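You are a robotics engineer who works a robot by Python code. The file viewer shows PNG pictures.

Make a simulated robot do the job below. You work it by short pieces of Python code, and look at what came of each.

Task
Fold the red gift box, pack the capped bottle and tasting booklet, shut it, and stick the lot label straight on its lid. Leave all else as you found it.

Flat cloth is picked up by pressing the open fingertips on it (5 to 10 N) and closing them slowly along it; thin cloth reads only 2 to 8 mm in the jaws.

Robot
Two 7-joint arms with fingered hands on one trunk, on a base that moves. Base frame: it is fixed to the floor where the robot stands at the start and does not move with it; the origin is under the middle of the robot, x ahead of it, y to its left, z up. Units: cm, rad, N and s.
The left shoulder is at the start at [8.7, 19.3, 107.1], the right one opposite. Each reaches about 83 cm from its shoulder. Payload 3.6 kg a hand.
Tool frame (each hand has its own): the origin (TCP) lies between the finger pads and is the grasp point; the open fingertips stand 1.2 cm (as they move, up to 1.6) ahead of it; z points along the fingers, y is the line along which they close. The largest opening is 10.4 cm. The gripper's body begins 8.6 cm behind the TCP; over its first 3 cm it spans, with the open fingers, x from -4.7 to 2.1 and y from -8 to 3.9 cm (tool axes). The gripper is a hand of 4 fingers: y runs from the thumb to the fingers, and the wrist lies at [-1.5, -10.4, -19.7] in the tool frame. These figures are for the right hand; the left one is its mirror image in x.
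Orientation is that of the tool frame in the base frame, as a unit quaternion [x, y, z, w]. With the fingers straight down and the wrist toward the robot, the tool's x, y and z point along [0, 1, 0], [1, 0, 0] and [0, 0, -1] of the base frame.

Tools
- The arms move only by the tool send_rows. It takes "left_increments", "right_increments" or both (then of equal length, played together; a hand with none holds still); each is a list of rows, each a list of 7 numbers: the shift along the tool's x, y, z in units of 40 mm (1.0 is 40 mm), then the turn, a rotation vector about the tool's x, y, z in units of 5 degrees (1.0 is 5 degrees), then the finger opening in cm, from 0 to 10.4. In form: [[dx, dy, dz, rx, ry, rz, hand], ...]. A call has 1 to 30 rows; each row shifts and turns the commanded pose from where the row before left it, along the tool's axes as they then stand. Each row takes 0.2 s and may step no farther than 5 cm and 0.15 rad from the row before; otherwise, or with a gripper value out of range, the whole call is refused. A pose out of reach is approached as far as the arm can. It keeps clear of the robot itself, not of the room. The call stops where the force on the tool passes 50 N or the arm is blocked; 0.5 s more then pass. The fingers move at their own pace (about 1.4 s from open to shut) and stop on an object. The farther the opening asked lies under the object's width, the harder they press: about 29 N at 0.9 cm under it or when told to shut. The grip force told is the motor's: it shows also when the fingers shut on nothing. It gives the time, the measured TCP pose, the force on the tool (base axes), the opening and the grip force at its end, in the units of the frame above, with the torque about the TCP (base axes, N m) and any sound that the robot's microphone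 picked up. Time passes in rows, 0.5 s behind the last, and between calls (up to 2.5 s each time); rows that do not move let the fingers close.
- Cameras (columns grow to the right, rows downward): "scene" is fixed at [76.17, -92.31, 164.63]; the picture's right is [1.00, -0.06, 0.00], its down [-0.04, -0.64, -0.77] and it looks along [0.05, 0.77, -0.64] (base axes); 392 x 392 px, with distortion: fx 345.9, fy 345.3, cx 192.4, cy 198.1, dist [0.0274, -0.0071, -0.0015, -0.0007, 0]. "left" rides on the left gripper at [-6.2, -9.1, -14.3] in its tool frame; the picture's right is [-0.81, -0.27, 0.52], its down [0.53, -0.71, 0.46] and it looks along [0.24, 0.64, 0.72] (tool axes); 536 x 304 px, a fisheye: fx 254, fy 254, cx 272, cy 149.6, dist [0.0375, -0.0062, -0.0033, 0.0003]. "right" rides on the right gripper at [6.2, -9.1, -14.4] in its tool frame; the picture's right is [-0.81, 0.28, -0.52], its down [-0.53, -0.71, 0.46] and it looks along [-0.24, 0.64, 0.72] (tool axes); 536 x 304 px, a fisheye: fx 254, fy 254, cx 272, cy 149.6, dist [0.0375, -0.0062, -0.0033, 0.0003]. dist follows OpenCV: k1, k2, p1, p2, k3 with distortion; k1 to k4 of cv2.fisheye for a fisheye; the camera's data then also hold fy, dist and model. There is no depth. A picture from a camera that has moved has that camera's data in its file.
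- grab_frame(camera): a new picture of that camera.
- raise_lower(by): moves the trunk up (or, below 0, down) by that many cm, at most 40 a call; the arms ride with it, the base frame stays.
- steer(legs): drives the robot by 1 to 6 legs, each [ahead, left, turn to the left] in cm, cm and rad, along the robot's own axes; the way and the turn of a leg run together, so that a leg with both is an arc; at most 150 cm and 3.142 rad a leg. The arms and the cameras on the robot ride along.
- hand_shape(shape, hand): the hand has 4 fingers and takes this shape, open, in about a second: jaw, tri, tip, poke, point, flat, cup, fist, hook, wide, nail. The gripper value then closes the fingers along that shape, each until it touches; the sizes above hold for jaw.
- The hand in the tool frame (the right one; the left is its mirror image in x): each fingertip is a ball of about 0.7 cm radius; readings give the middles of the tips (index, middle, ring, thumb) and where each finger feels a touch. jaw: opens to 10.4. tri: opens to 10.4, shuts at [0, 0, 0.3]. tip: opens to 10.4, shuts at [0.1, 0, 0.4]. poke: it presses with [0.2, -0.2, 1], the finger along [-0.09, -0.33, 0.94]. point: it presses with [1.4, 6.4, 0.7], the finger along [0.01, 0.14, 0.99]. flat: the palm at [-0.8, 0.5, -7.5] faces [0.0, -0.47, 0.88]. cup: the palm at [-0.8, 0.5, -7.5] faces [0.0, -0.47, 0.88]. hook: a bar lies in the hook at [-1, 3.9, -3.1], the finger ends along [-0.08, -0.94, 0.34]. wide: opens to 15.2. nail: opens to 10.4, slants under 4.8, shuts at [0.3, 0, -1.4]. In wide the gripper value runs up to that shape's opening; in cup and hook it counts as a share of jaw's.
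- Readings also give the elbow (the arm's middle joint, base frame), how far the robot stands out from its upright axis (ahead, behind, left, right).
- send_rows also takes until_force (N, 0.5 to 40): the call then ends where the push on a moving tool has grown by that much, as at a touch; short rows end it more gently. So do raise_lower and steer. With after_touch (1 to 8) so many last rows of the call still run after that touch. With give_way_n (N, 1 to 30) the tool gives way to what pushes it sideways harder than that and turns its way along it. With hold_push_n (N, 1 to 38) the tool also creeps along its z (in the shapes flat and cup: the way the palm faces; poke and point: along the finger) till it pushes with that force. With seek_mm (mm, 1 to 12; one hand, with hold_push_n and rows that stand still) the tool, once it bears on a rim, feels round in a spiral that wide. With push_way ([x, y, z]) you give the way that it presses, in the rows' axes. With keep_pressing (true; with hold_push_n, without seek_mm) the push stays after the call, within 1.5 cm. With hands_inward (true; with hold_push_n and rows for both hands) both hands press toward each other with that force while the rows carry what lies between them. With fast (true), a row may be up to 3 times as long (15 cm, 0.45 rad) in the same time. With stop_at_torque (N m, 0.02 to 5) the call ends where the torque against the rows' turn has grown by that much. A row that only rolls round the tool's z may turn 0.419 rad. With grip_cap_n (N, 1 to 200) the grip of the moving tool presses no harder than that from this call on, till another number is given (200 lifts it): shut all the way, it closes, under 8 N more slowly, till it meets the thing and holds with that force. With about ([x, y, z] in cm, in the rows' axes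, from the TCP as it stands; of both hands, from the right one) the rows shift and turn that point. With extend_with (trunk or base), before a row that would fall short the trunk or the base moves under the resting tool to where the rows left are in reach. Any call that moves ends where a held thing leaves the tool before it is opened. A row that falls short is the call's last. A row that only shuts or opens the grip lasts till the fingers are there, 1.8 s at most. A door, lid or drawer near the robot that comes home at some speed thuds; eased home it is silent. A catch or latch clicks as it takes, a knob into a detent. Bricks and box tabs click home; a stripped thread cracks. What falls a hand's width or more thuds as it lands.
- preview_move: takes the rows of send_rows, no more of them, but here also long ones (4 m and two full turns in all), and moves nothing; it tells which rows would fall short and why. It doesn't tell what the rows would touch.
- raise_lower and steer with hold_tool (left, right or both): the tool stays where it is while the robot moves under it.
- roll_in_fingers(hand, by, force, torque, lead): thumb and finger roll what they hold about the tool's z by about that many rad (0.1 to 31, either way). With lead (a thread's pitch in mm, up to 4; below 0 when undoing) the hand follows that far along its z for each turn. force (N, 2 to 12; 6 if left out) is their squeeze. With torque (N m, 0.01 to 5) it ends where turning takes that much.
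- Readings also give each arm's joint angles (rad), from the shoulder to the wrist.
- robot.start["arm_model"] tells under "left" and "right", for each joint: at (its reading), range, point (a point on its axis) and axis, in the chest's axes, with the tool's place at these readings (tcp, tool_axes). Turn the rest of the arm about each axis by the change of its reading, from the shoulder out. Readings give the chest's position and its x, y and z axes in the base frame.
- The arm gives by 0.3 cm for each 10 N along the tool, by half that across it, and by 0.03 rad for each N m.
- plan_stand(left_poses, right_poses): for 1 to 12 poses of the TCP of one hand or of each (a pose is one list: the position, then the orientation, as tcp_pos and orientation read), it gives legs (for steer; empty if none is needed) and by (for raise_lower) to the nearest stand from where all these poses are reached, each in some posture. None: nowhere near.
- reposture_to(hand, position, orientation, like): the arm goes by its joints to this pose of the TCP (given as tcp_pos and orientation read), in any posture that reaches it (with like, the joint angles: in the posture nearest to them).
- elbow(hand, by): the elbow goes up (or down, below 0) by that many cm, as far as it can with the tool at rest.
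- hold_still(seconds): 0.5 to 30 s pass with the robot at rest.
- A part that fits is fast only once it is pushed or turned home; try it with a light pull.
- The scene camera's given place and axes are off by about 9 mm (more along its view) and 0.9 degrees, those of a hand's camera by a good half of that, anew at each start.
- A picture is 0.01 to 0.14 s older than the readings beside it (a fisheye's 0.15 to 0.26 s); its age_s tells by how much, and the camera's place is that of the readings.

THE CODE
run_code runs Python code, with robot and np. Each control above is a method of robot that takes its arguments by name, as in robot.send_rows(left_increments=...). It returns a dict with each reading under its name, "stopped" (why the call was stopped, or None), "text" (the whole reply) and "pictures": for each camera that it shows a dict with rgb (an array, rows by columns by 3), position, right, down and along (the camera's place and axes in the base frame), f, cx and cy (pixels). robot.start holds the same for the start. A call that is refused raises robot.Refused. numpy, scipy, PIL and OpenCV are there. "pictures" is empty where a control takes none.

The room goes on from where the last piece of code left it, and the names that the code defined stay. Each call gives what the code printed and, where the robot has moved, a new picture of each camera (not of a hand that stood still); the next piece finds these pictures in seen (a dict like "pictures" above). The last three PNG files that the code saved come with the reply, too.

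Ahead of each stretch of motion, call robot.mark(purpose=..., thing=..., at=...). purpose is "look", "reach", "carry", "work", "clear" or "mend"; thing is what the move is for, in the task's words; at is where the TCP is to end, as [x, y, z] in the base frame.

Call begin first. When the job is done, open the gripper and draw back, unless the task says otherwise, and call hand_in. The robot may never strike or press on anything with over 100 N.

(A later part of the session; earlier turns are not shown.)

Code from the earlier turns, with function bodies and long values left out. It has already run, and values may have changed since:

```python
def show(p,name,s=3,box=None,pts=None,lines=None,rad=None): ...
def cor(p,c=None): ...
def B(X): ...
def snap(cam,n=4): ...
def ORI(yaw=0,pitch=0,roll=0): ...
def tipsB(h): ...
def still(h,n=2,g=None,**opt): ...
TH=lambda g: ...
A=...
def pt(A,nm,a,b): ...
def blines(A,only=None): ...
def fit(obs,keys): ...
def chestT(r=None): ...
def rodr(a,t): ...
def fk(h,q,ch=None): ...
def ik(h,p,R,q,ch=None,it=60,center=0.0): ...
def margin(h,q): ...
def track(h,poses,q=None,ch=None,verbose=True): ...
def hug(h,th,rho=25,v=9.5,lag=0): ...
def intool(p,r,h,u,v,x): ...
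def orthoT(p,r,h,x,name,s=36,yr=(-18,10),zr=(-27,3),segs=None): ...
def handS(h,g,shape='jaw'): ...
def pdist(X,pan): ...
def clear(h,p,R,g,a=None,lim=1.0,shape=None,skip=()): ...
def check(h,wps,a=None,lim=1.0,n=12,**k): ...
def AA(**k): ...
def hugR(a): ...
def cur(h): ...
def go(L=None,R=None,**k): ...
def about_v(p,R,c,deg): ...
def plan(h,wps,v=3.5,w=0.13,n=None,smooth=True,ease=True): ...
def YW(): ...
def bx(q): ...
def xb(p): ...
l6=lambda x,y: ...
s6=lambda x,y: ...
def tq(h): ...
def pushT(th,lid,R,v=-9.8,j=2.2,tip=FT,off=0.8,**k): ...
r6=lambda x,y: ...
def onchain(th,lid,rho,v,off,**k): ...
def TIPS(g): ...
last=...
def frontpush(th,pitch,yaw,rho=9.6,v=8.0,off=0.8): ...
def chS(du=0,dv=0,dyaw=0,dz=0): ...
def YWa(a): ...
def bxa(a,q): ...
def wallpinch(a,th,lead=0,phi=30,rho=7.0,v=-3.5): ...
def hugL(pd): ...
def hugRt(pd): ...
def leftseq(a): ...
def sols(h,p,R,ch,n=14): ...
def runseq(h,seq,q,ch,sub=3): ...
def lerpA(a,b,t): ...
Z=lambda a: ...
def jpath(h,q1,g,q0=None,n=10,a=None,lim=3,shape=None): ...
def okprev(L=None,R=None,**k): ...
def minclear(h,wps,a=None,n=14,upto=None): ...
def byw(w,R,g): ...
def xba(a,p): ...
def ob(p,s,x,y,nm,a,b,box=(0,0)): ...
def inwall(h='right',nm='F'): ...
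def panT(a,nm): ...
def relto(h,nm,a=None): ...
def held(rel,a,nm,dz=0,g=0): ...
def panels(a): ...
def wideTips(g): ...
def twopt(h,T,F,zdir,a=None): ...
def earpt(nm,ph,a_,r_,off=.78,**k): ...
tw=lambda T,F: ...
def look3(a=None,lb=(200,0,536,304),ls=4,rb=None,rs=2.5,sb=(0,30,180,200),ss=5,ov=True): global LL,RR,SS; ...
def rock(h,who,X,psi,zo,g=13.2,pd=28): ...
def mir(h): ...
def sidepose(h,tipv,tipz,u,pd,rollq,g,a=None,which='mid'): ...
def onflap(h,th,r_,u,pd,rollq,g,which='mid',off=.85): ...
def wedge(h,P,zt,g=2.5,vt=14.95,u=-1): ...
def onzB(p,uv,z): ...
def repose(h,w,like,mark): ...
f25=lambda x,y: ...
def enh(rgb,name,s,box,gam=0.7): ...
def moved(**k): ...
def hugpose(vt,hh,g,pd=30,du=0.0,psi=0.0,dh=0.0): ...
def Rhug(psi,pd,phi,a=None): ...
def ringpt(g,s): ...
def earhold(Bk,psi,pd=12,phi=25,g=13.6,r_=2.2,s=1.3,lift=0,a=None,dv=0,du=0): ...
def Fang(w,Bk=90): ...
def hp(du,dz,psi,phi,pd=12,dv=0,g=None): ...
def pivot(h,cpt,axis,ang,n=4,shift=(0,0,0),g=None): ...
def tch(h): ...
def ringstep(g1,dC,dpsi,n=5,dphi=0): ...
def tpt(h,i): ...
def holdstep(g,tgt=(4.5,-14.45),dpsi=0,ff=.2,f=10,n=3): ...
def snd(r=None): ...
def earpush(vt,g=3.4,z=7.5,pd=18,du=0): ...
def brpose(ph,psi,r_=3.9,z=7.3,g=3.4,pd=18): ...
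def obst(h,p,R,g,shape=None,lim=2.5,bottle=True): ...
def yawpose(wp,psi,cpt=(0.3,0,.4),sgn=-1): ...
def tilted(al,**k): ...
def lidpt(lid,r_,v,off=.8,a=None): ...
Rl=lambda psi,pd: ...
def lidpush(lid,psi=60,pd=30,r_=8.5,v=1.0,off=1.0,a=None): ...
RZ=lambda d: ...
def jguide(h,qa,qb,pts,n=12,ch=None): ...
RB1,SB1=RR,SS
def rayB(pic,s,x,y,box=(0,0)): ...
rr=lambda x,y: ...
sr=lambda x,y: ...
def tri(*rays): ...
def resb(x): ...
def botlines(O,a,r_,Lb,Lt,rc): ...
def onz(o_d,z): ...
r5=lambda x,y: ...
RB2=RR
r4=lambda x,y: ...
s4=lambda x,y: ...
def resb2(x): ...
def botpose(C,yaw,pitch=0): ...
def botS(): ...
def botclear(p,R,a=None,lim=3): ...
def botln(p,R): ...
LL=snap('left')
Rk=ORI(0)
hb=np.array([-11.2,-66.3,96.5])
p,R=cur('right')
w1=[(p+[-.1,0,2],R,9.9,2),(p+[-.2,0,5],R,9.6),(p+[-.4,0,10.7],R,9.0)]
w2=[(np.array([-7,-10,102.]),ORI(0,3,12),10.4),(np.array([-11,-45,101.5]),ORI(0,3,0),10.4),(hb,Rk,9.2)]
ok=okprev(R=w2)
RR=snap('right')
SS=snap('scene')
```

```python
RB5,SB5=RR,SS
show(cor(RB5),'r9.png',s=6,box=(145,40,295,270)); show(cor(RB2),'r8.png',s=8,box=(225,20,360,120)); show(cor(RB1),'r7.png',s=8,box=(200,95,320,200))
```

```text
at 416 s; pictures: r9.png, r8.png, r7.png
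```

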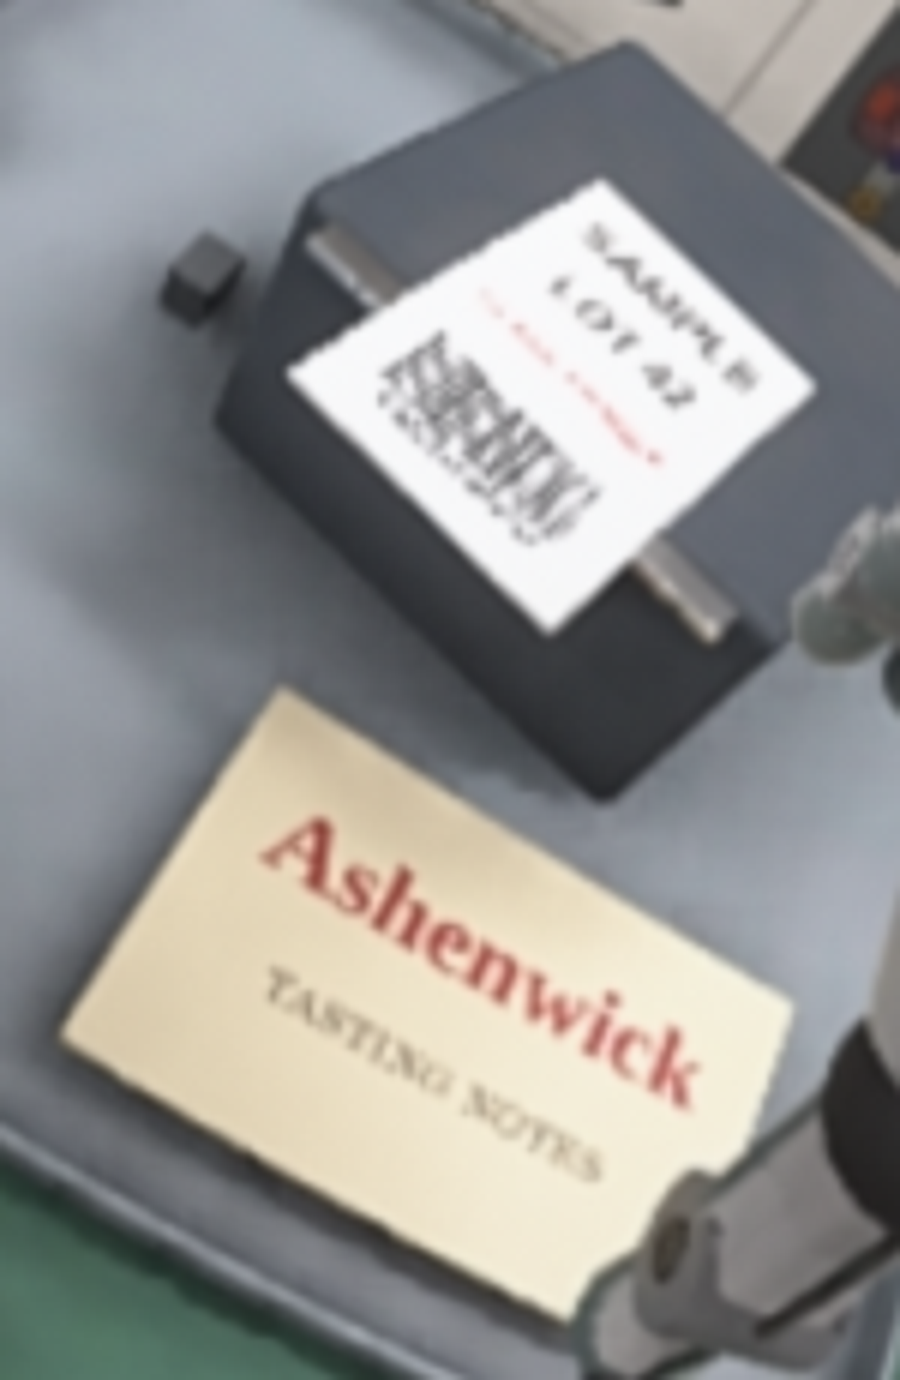

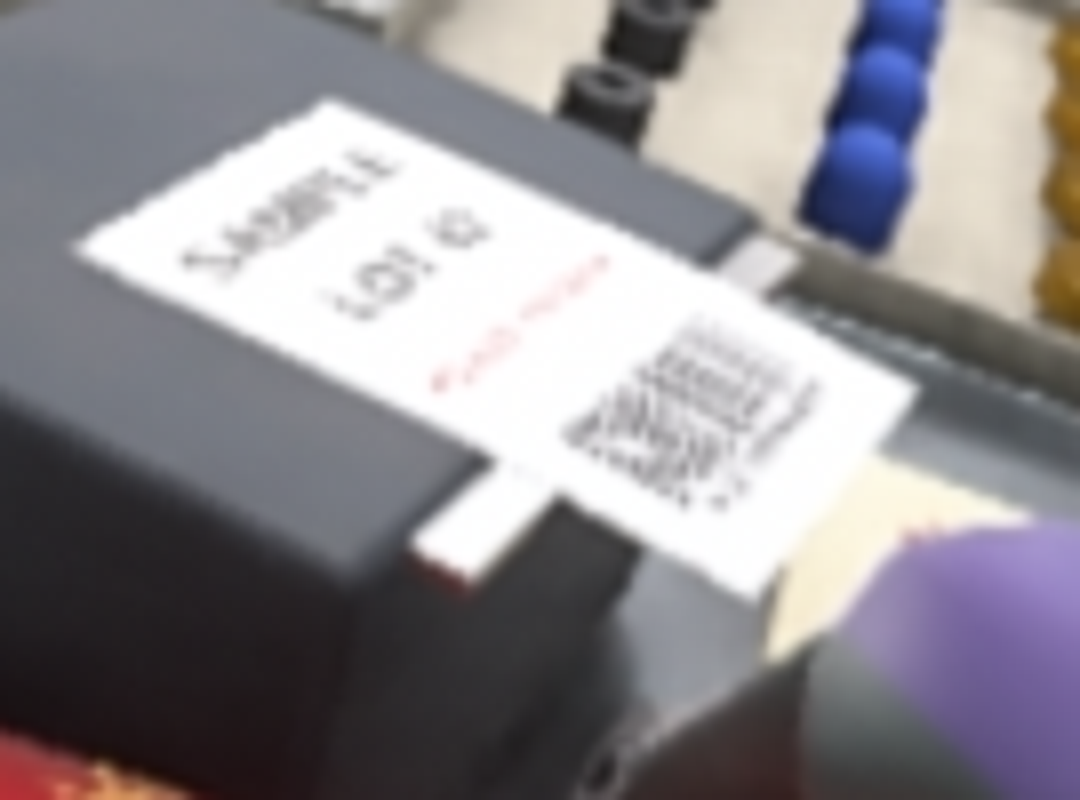

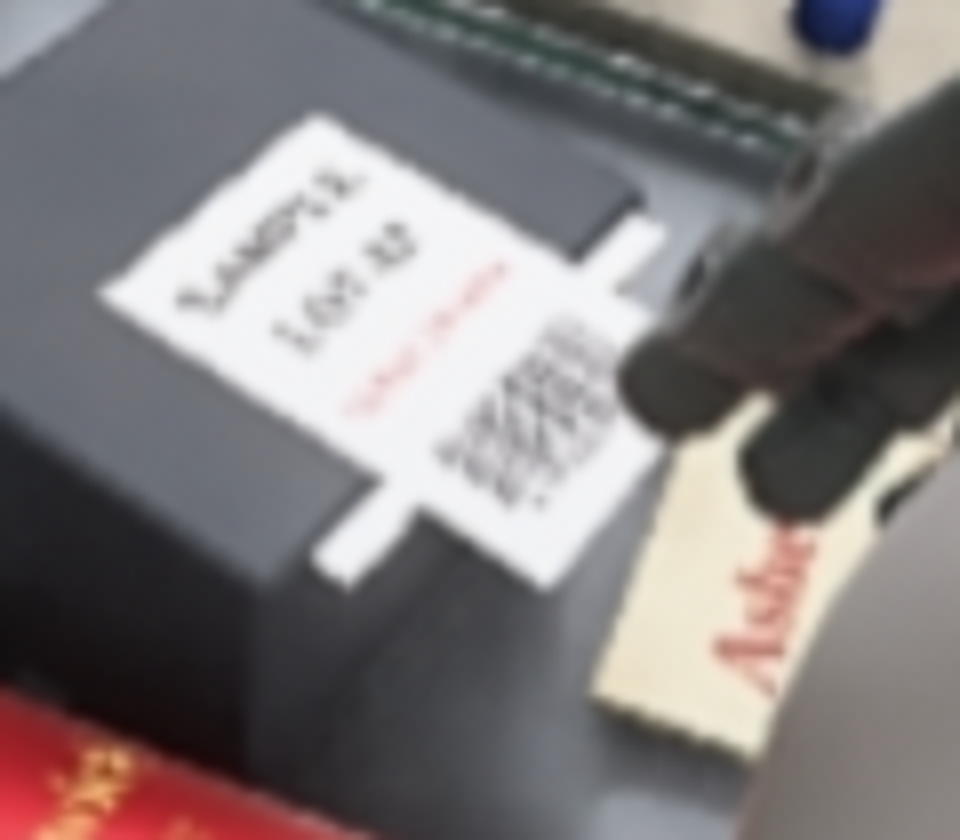

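```python
a5=lambda x,y: rayB(RB5,6,x,y,(145,40)); a2=lambda x,y: rayB(RB2,8,x,y,(225,20)); a1=lambda x,y: rayB(RB1,8,x,y,(200,95)); s5=lambda x,y: rayB(SB1,8,x,y,(80,110))
LAB={}
for nm,rs in dict(FL=[a5(602,178),a2(72,249),a1(98,293)],FR=[a5(818,386),a2(328,97),a1(318,113)],NL=[a5(285,373),a2(757,603),a1(546,593)],NR=[a5(550,638),a2(922,387)],
  barL=[a5(305,238),a2(470,583),a1(347,590)],barR=[a5(712,642),a2(803,258),a1(668,232)],dispFL=[a5(312,192),a2(345,578),a1(258,585)],dispFR=[a5(785,645),a2(758,215),a1(645,190)],
  bkBL=[a5(282,686),a1(592,694),s5(422,578)],bkBR=[a5(797,1003),s5(517,718)],bkFL=[a5(60,1036),s5(258,628)],dispbaseFR=[a5(605,802),s5(524,658)]).items():
    X,e=tri(*rs); LAB[nm]=X; print(nm,X,e)
print([np.linalg.norm(LAB[a]-LAB[b]).round(2) for a,b in(('FL','FR'),('NL','NR'),('FL','NL'),('FR','NR'))])
for z in (86.3,86.6): print(z,[onz(a5(*q),z).round(2) for q in((282,686),(797,1003),(60,1036),(565,1322))])
print('rim',onz(a5(100,1195),86.6),onz(a5(400,1352),86.6))
```

```text
FL [  3.61 -58.79  92.85] [0.3, 0.08, 0.23]
FR [  1.94 -64.63  92.9 ] [0.29, 0.08, 0.28]
NL [ -5.2  -56.3   92.73] [0.35, 0.08, 0.32]
NR [ -6.78 -62.3   92.86] [0.16, 0.16]
barL [ -2.27 -55.08  92.66] [0.31, 0.04, 0.29]
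barR [ -5.02 -64.74  92.78] [0.22, 0.06, 0.19]
dispFL [ -1.03 -54.6   92.56] [0.25, 0.06, 0.23]
dispFR [ -4.27 -65.88  92.68] [0.38, 0.09, 0.31]
bkBL [ -6.51 -58.81  86.79] [0.39, 0.42, 0.12]
bkBR [ -6.75 -70.94  87.19] [0.02, 0.02]
bkFL [-14.39 -58.95  87.09] [0.09, 0.09]
dispbaseFR [ -4.35 -65.93  86.22] [0.05, 0.05]
[np.float64(6.08), np.float64(6.21), np.float64(9.15), np.float64(9.02)]
86.3 [array([ -5.98, -59.14,  86.3 ]), array([ -6.2 , -71.35,  86.3 ]), array([-14.07, -58.94,  86.3 ]), array([-14.37, -68.94,  86.3 ])]
86.6 [array([ -6.16, -59.14,  86.6 ]), array([ -6.38, -71.21,  86.6 ]), array([-14.16, -58.94,  86.6 ]), array([-14.45, -68.83,  86.6 ])]
rim [-16.15 -60.73  86.6 ] [-16.19 -66.28  86.6 ]
at 416 s; pictures: none, as the robot has not moved
```

```python
b5=lambda x,y: rayB(RB5,2.5,x,y); b2=lambda x,y: rayB(RB2,2.5,x,y); b1=lambda x,y: rayB(RB1,2.5,x,y)
print('tray FL',tri(b5(68,338),s5(127,468))); print('tray FR',tri(b5(712,738),s5(338,858))); print('tray BL',tri(b5(445,38),b2(131,428),b1(230,533)))
show(cor(RB5),'r9.png',s=9,box=(140,190,300,304))
for z in(86.6,87.2,87.8): print(z,[onz(b5(*q),z).round(2) for q in((200,482),(400,615),(560,695),(660,730))])
```

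```text
tray FL (array([-15.61, -43.25,  87.06]), [0.16, 0.16])
tray FR (array([-16.41, -75.22,  86.75]), [0.27, 0.27])
tray BL (array([ 15.55, -43.14,  86.2 ]), [0.12, 0.16, 0.25])
86.6 [array([-16.6 , -51.68,  86.6 ]), array([-16.83, -60.9 ,  86.6 ]), array([-16.86, -67.98,  86.6 ]), array([-16.6 , -72.73,  86.6 ])]
87.2 [array([-16.71, -51.87,  87.2 ]), array([-16.93, -60.87,  87.2 ]), array([-16.96, -67.77,  87.2 ]), array([-16.71, -72.42,  87.2 ])]
87.8 [array([-16.82, -52.05,  87.8 ]), array([-17.04, -60.84,  87.8 ]), array([-17.07, -67.57,  87.8 ]), array([-16.82, -72.1 ,  87.8 ])]
at 416 s; pictures: r9.png
```

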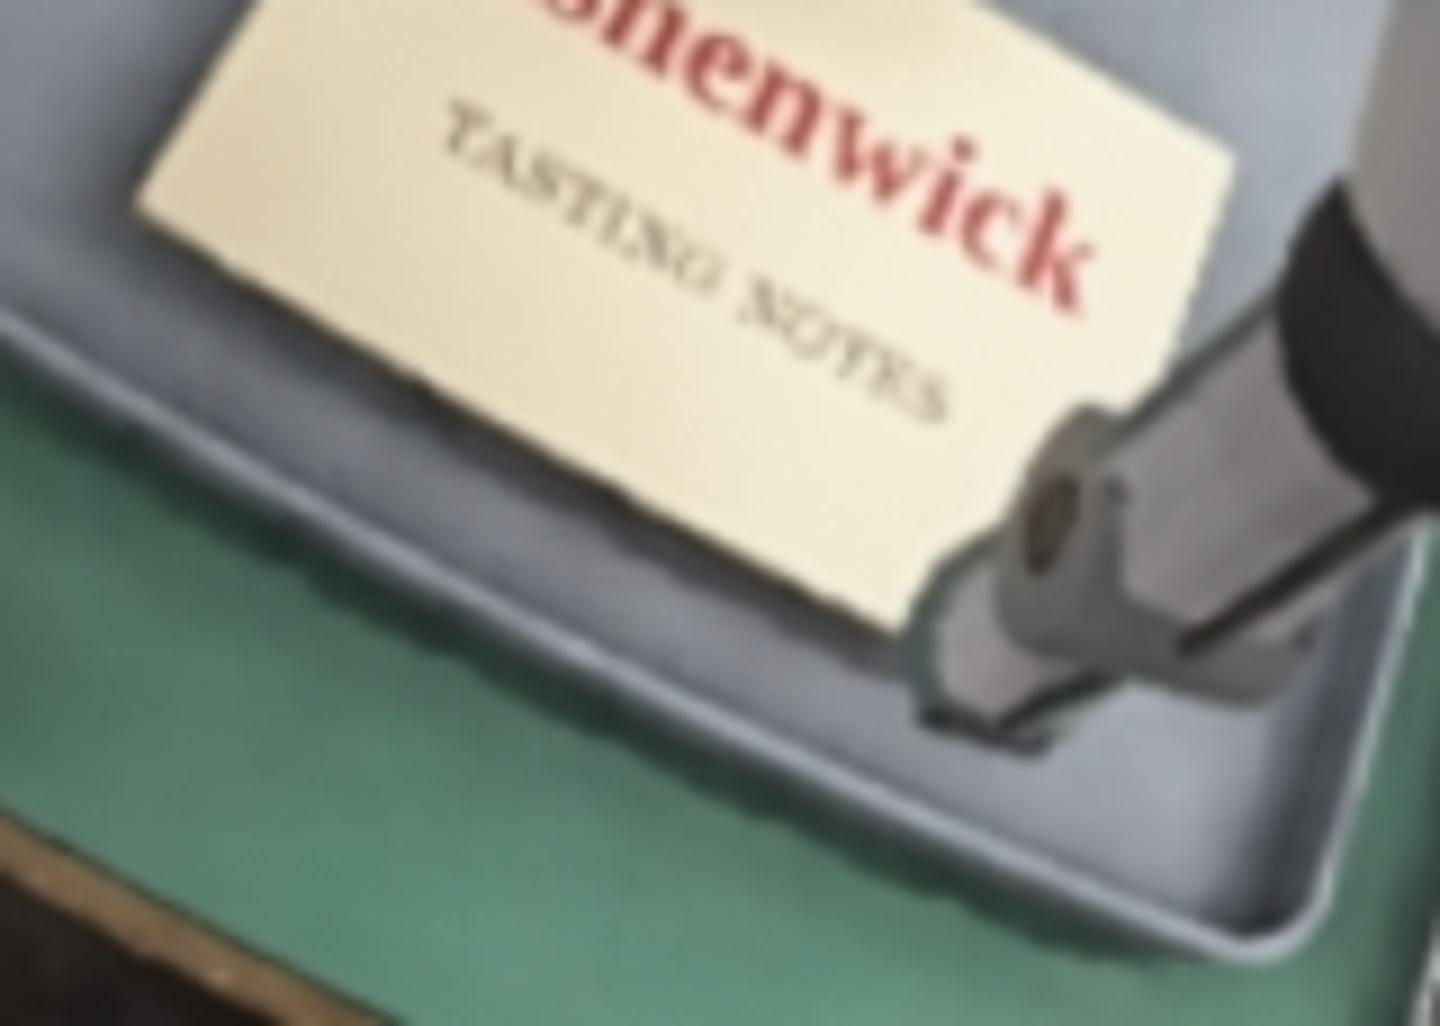

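```python
Rk=ORI(-1.5); pk=np.array([-10.25,-67.35,86.85])
r=go(R=[(pk+[-.4,0,7],Rk,8.8),(pk+[-.15,0,2.6],Rk,8.8)],v=2.5,mark=('reach','tasting booklet','R'),until_force=5)
print(tipsB('right'),last.get('right_touch'))
RB6=RR=snap('right'); SS=snap('scene'); show(cor(RR),'r9.png',s=4,box=(100,20,400,304)); show(cor(SS),'s9.png',s=14,box=(105,165,165,215))
```

```text
t 419.2 stopped: None
left B [-10.11  26.86 101.03] z [ 0.13 -0.08 -0.99] y [ 0.13 -0.99  0.1 ] F [ 0.89  0.02 -0.3 ] w 2.98 g 0.1 q [1.674, 1.042, -0.435, 1.676, 1.904, -1.71, -0.815]
right B [-10.48 -67.29  89.45] z [-0. -0. -1.] y [ 1.   -0.03 -0.  ] F [0.21 0.45 0.  ] w 8.78 g 0.1 q [2.086, 1.384, -1.349, 0.773, 1.836, -1.129, -0.661]
  | right joints allow a turn about the tool's z of: [2.094, -0.175]
  | stops so far: 1, the hardest at 55 N
[[ -5.24 -66.79  89.06]
 [ -5.37 -68.59  89.02]
 [ -5.44 -70.2   89.22]
 [-15.6  -67.1   89.18]] None
at 419 s; pictures: scene, right, r9.png, s9.png
```

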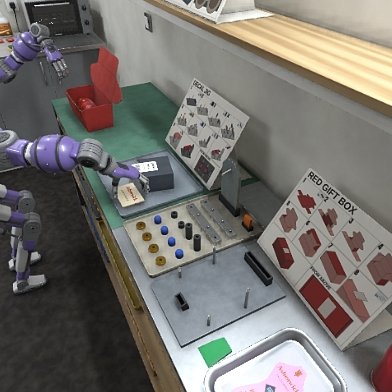

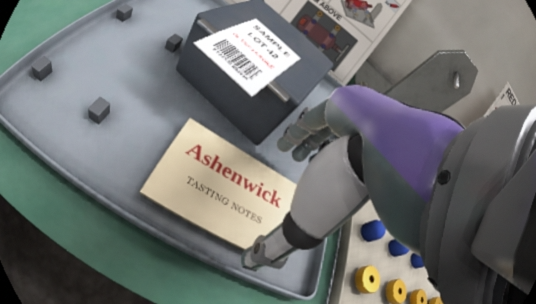

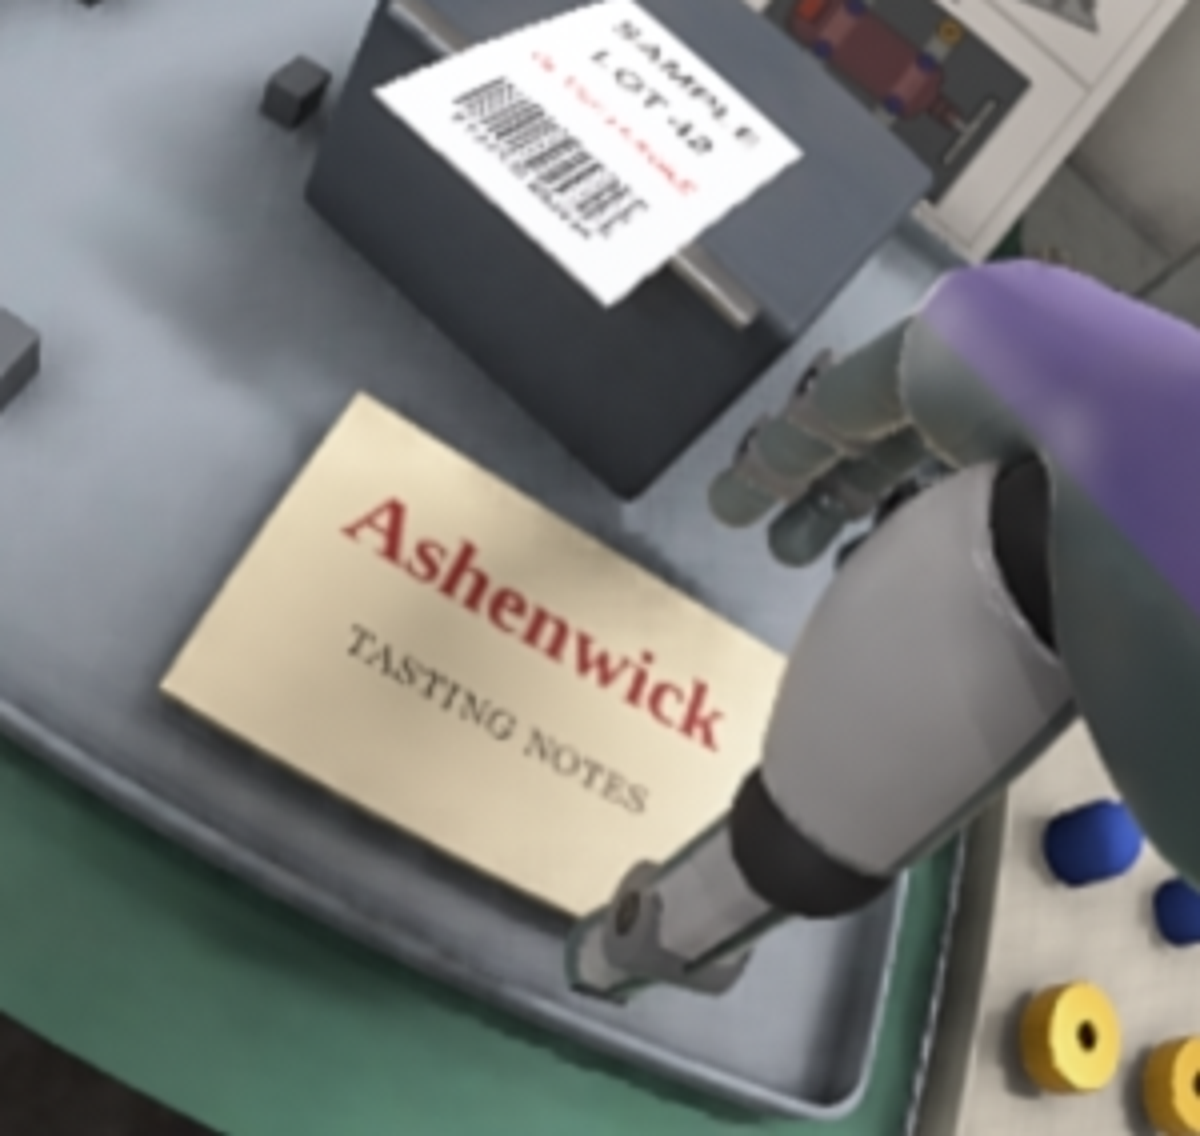

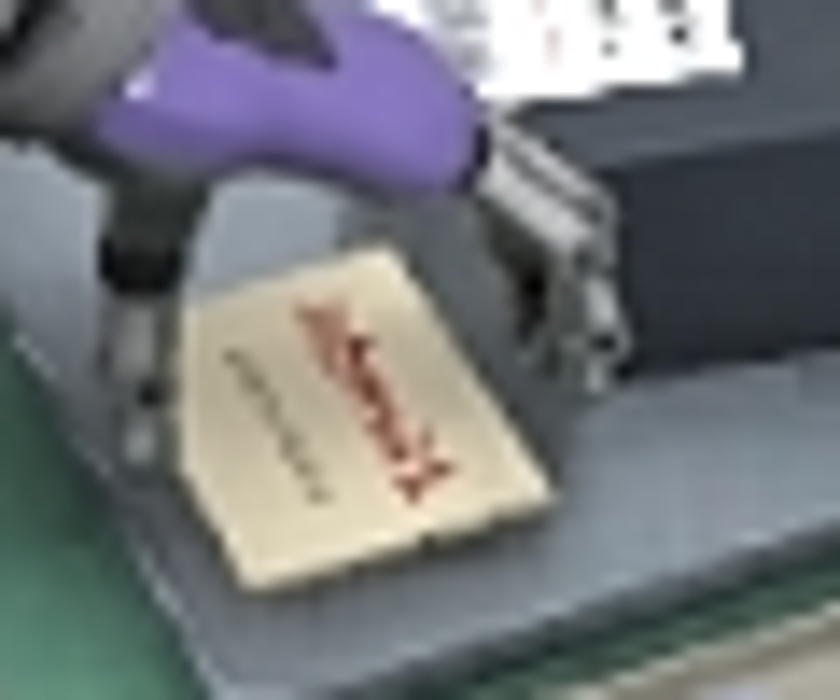

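```python
a6=lambda x,y: rayB(RB6,4,x,y,(100,20))
print('BL',tri(a6(361,392),a5(282,686)),'FL',tri(a6(160,686),a5(60,1036)))
print('BL3',tri(a6(361,392),a5(282,686),a1(592,694)))
print('lab NL',tri(a6(373,93),a5(285,373)),'NR',tri(a6(607,308),a5(550,638)),'FR',tri(a6(805,153),a5(818,386)),'dispbase',tri(a6(628,500),a5(605,802)), tri(a6(306,200),a5(215,420)))
for z in (86.2,86.5,86.8): 
    P=[onz(a6(*q),z) for q in((361,392),(160,686),(575,915),(785,658))]; print(z,[x.round(2) for x in P],np.linalg.norm(P[0]-P[1]))
```

```text
BL (array([ -6.15, -59.  ,  86.45]), [0.15, 0.15]) FL (array([-14.95, -58.93,  88.96]), [0.14, 0.14])
BL3 (array([ -6.48, -58.88,  86.65]), [0.08, 0.36, 0.42])
lab NL (array([ -4.86, -56.38,  92.65]), [0.13, 0.13]) NR (array([ -6.37, -62.27,  92.52]), [0.16, 0.16]) FR (array([  2.86, -64.84,  92.48]), [0.11, 0.11]) dispbase (array([ -2.85, -66.31,  84.07]), [0.15, 0.15]) (array([ -0.42, -54.57,  84.9 ]), [0.13, 0.13])
86.2 [array([ -6.04, -58.85,  86.2 ]), array([-14.18, -58.59,  86.2 ]), array([-14.44, -67.58,  86.2 ]), array([ -6.36, -70.77,  86.2 ])] 8.145560862728406
86.5 [array([ -6.27, -58.87,  86.5 ]), array([-14.27, -58.62,  86.5 ]), array([-14.53, -67.47,  86.5 ]), array([ -6.58, -70.6 ,  86.5 ])] 8.01272581838259
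86.8 [array([ -6.5, -58.9,  86.8]), array([-14.37, -58.65,  86.8 ]), array([-14.63, -67.35,  86.8 ]), array([ -6.81, -70.43,  86.8 ])] 7.879890774036775
at 419 s; pictures: none, as the robot has not moved
```

```python
Rk=ORI(-1.6); pk=np.array([-10.4,-67.3,86.62])
r=go(R=[(pk,Rk,8.65,3)],v=2,mark=('reach','tasting booklet','R'),until_force=4)
print(tipsB('right'),last.get('right_touch'))
if not r['stopped']:
    r=still('right',2,g=6.8,grip_cap_n=12); print(tipsB('right'),[tpt('right',i) for i in range(4)] if 0 else '')
RR=snap('right'); SS=snap('scene'); show(cor(RR),'r9.png',s=4,box=(100,20,400,304)); show(cor(SS),'s9.png',s=14,box=(105,165,165,215))
```

```text
t 420.9 stopped: stopped in row 4 (right hand): the force on the tool changed by as much as was asked; the commanded pose now lies on the row's line, as far along as the tool got
left B [-10.12  26.88 101.03] z [ 0.13 -0.08 -0.99] y [ 0.13 -0.99  0.1 ] F [ 0.09 -0.04  0.8 ] w 2.98 g 0.1 q [1.674, 1.042, -0.435, 1.676, 1.904, -1.71, -0.813]
right B [-10.42 -67.42  87.72] z [-0. -0. -1.] y [ 1.   -0.03 -0.  ] F [-0.13 -0.27  0.8 ] w 8.57 g 0.1 q [2.028, 1.384, -1.346, 0.773, 1.874, -1.089, -0.682]
  | right_touch: [-, -, -, [0.24, -5.81, 1.05]]
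  | right joints allow a turn about the tool's z of: [2.094, -0.175]
  | stops so far: 1, the hardest at 55 N
  | stopped in row 4 (right hand): the force on the tool changed by as much as was asked; the commanded pose now lies on the row's line, as far along as the tool got
[[ -5.36 -66.98  87.31]
 [ -5.32 -68.73  87.32]
 [ -5.42 -70.27  87.77]
 [-15.54 -67.22  87.46]] [None, None, None, [0.24, -5.81, 1.05]]
at 421 s; pictures: scene, right, r9.png, s9.png
```

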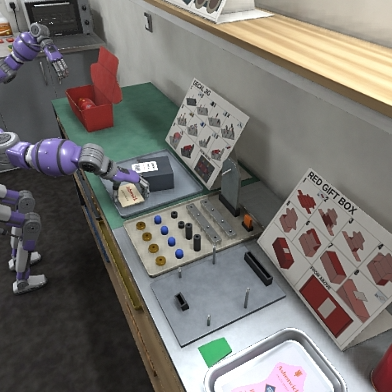

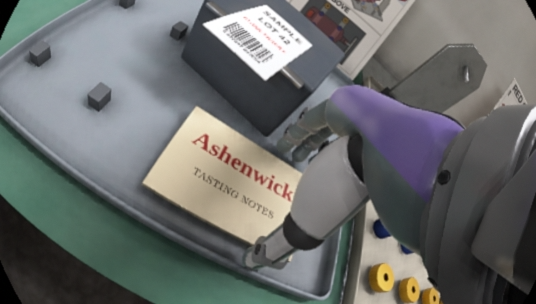

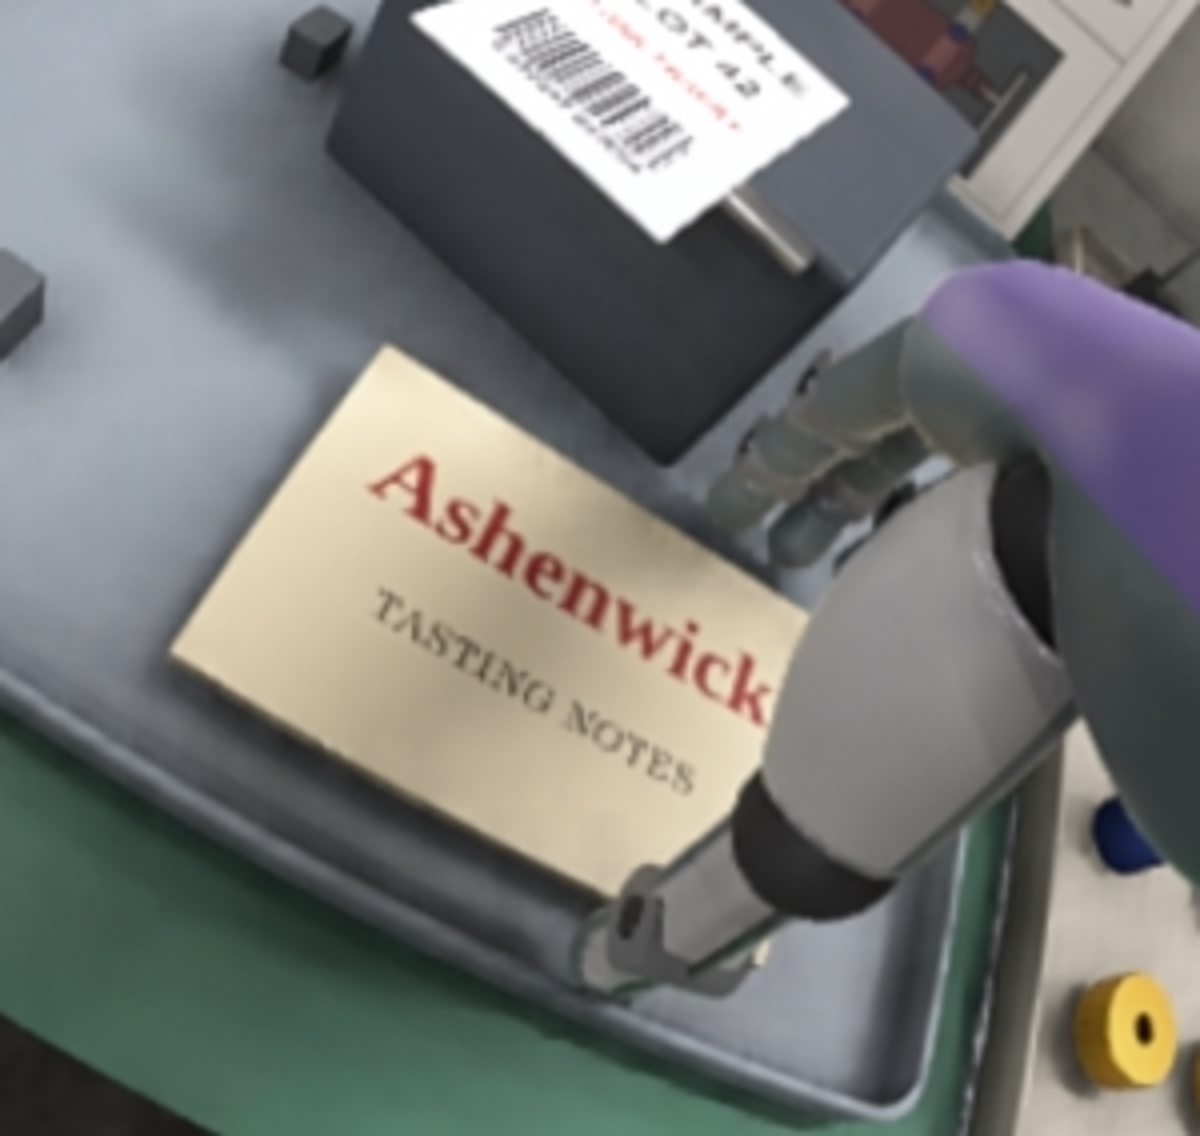

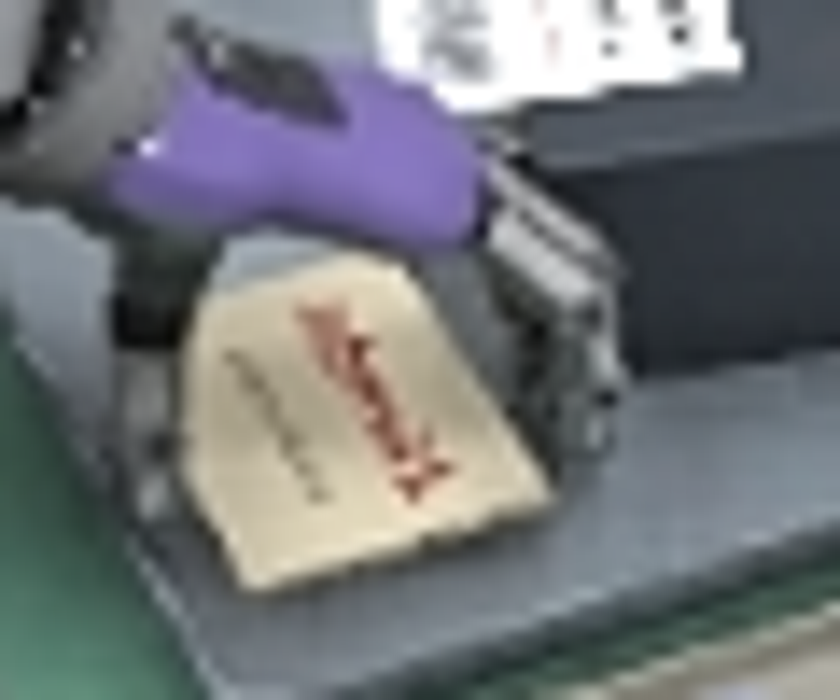

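```python
p,R=cur('right')
r=go(R=[(p+[.3,0,0.05],Rk,8.65,1.5),(np.array([-10.1,-67.4,86.65]),Rk,8.65,3)],v=2,ease=False,mark=('reach','tasting booklet','R'),until_force=4)
print(tipsB('right'),last.get('right_touch'))
if not r['stopped']:
    r=still('right',2,g=6.8,grip_cap_n=12); print(tipsB('right'))
RR=snap('right'); SS=snap('scene'); show(cor(RR),'r9.png',s=4,box=(100,20,400,304)); show(cor(SS),'s9.png',s=14,box=(105,165,165,215))
```

```text
t 422.2 stopped: None
left B [-10.11  26.86 101.03] z [ 0.13 -0.08 -0.99] y [ 0.13 -0.99  0.1 ] F [-0.05  0.36  0.5 ] w 2.98 g 0.0 q [1.674, 1.042, -0.435, 1.676, 1.904, -1.71, -0.815]
right B [-10.12 -67.24  86.79] z [-0. -0. -1.] y [ 1.   -0.02 -0.  ] F [-0.23  0.44 -0.7 ] w 8.56 g 0.1 q [1.998, 1.365, -1.34, 0.745, 1.902, -1.073, -0.712]
  | right joints allow a turn about the tool's z of: [2.094, -0.175]
  | stops so far: 1, the hardest at 55 N
[[ -5.06 -66.74  86.38]
 [ -5.   -68.5   86.38]
 [ -5.08 -70.03  86.83]
 [-15.24 -67.11  86.53]] None
t 423.3 stopped: None
left B [-10.12  26.87 101.04] z [ 0.13 -0.08 -0.99] y [ 0.13 -0.99  0.1 ] F [-0.16  0.85  0.7 ] w 2.98 g 0.1 q [1.674, 1.042, -0.435, 1.676, 1.904, -1.71, -0.815]
right B [-10.11 -67.25  86.82] z [-0. -0. -1.] y [ 1.   -0.02 -0.  ] F [-0.36 -0.05 -0.2 ] w 7.56 g 12.6 q [1.998, 1.365, -1.34, 0.745, 1.901, -1.073, -0.712]
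  | left_mean force: [-0.14, -0.08, -0.23]
  | right_mean force: [0.1, -0.01, -0.35]
  | right_touch: [[0.63, 4.07, 0.48], [-1.09, 4.08, 0.34], [-2.81, 4.06, 0.0], [0.11, -3.95, 0.32]]
  | right joints allow a turn about the tool's z of: [2.094, -0.175]
  | stops so far: 1, the hardest at 55 N
[[ -5.55 -66.79  86.35]
 [ -5.54 -68.44  86.41]
 [ -5.51 -70.16  86.83]
 [-14.52 -67.02  86.61]]
at 423 s; pictures: scene, right, r9.png, s9.png
```

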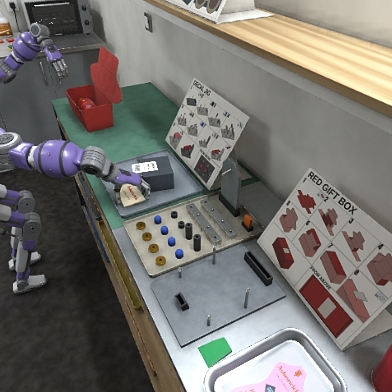

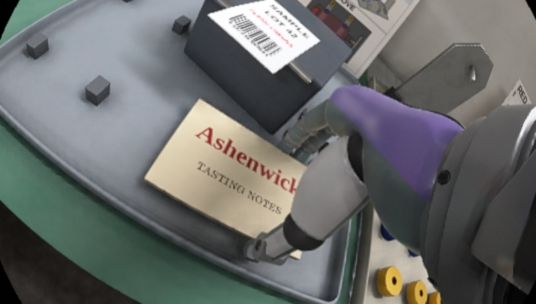

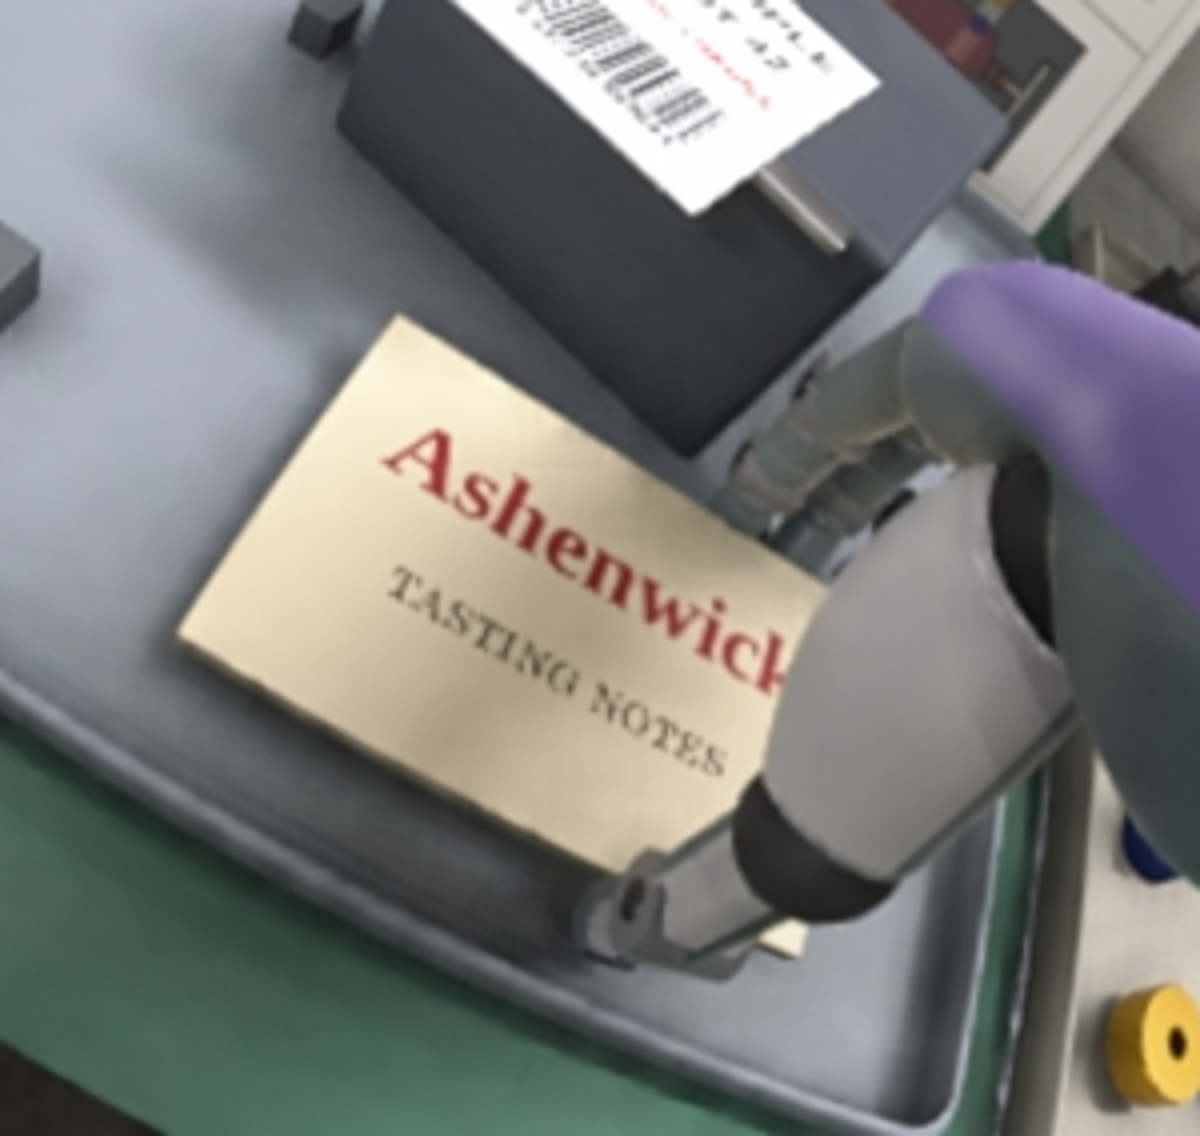

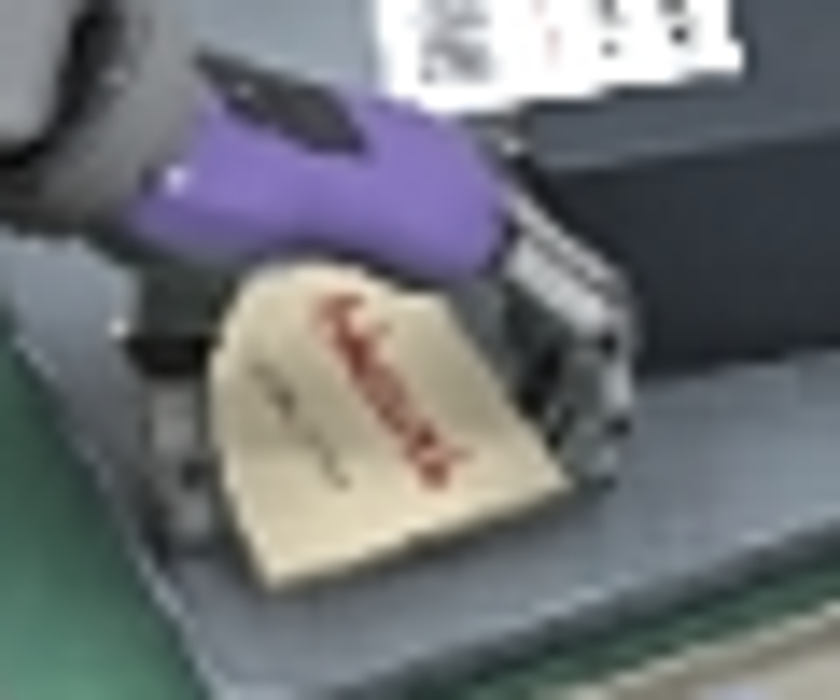

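```python
p,R=cur('right')
wb=[(p+[-.3,0,2.2],R,6.8,2),(p+[-3.6,.5,5.2],R,6.8),(np.array([-14.5,-60,98.5]),ORI(0,2,0),6.8),(np.array([-11,-30,102]),ORI(0,2,3),6.8),(np.array([-5,-8,101.3]),ORI(0,0,0),6.8),(bxa(A,[.3,-5.3,14.5]),ORI(A['yaw']),6.8)]
ok=okprev(R=wb); print(ok)
if ok[0]: r=go(R=wb,v=4,mark=('carry','tasting booklet','R'))
look3(A,lb=None,ls=2.5)
```

```text
(True, 25, 'every row is in reach')
t 428.5 stopped: None
left B [-10.11  26.84 101.04] z [ 0.13 -0.08 -0.99] y [ 0.13 -0.99  0.1 ] F [ 0.43 -0.97  0.4 ] w 2.98 g 0.0 q [1.672, 1.038, -0.429, 1.676, 1.902, -1.712, -0.813]
right B [-3.02 -0.14 99.59] z [ 0.01  0.   -1.  ] y [1.   0.   0.01] F [-0.94  0.11 -1.  ] w 7.45 g 11.7 q [2.3, 0.393, -1.347, 1.759, 1.101, -1.653, 1.281]
  | right_touch: [[0.63, 3.98, 0.47], [-1.13, 4.05, 0.39], [-2.83, 3.96, 0.12], [0.03, -4.01, 0.37]]
  | right joints allow a turn about the tool's z of: [1.92, -2.443]
  | stops so far: 1, the hardest at 55 N
at 429 s; pictures: scene, right, r9.png, l9.png, s9.png
```

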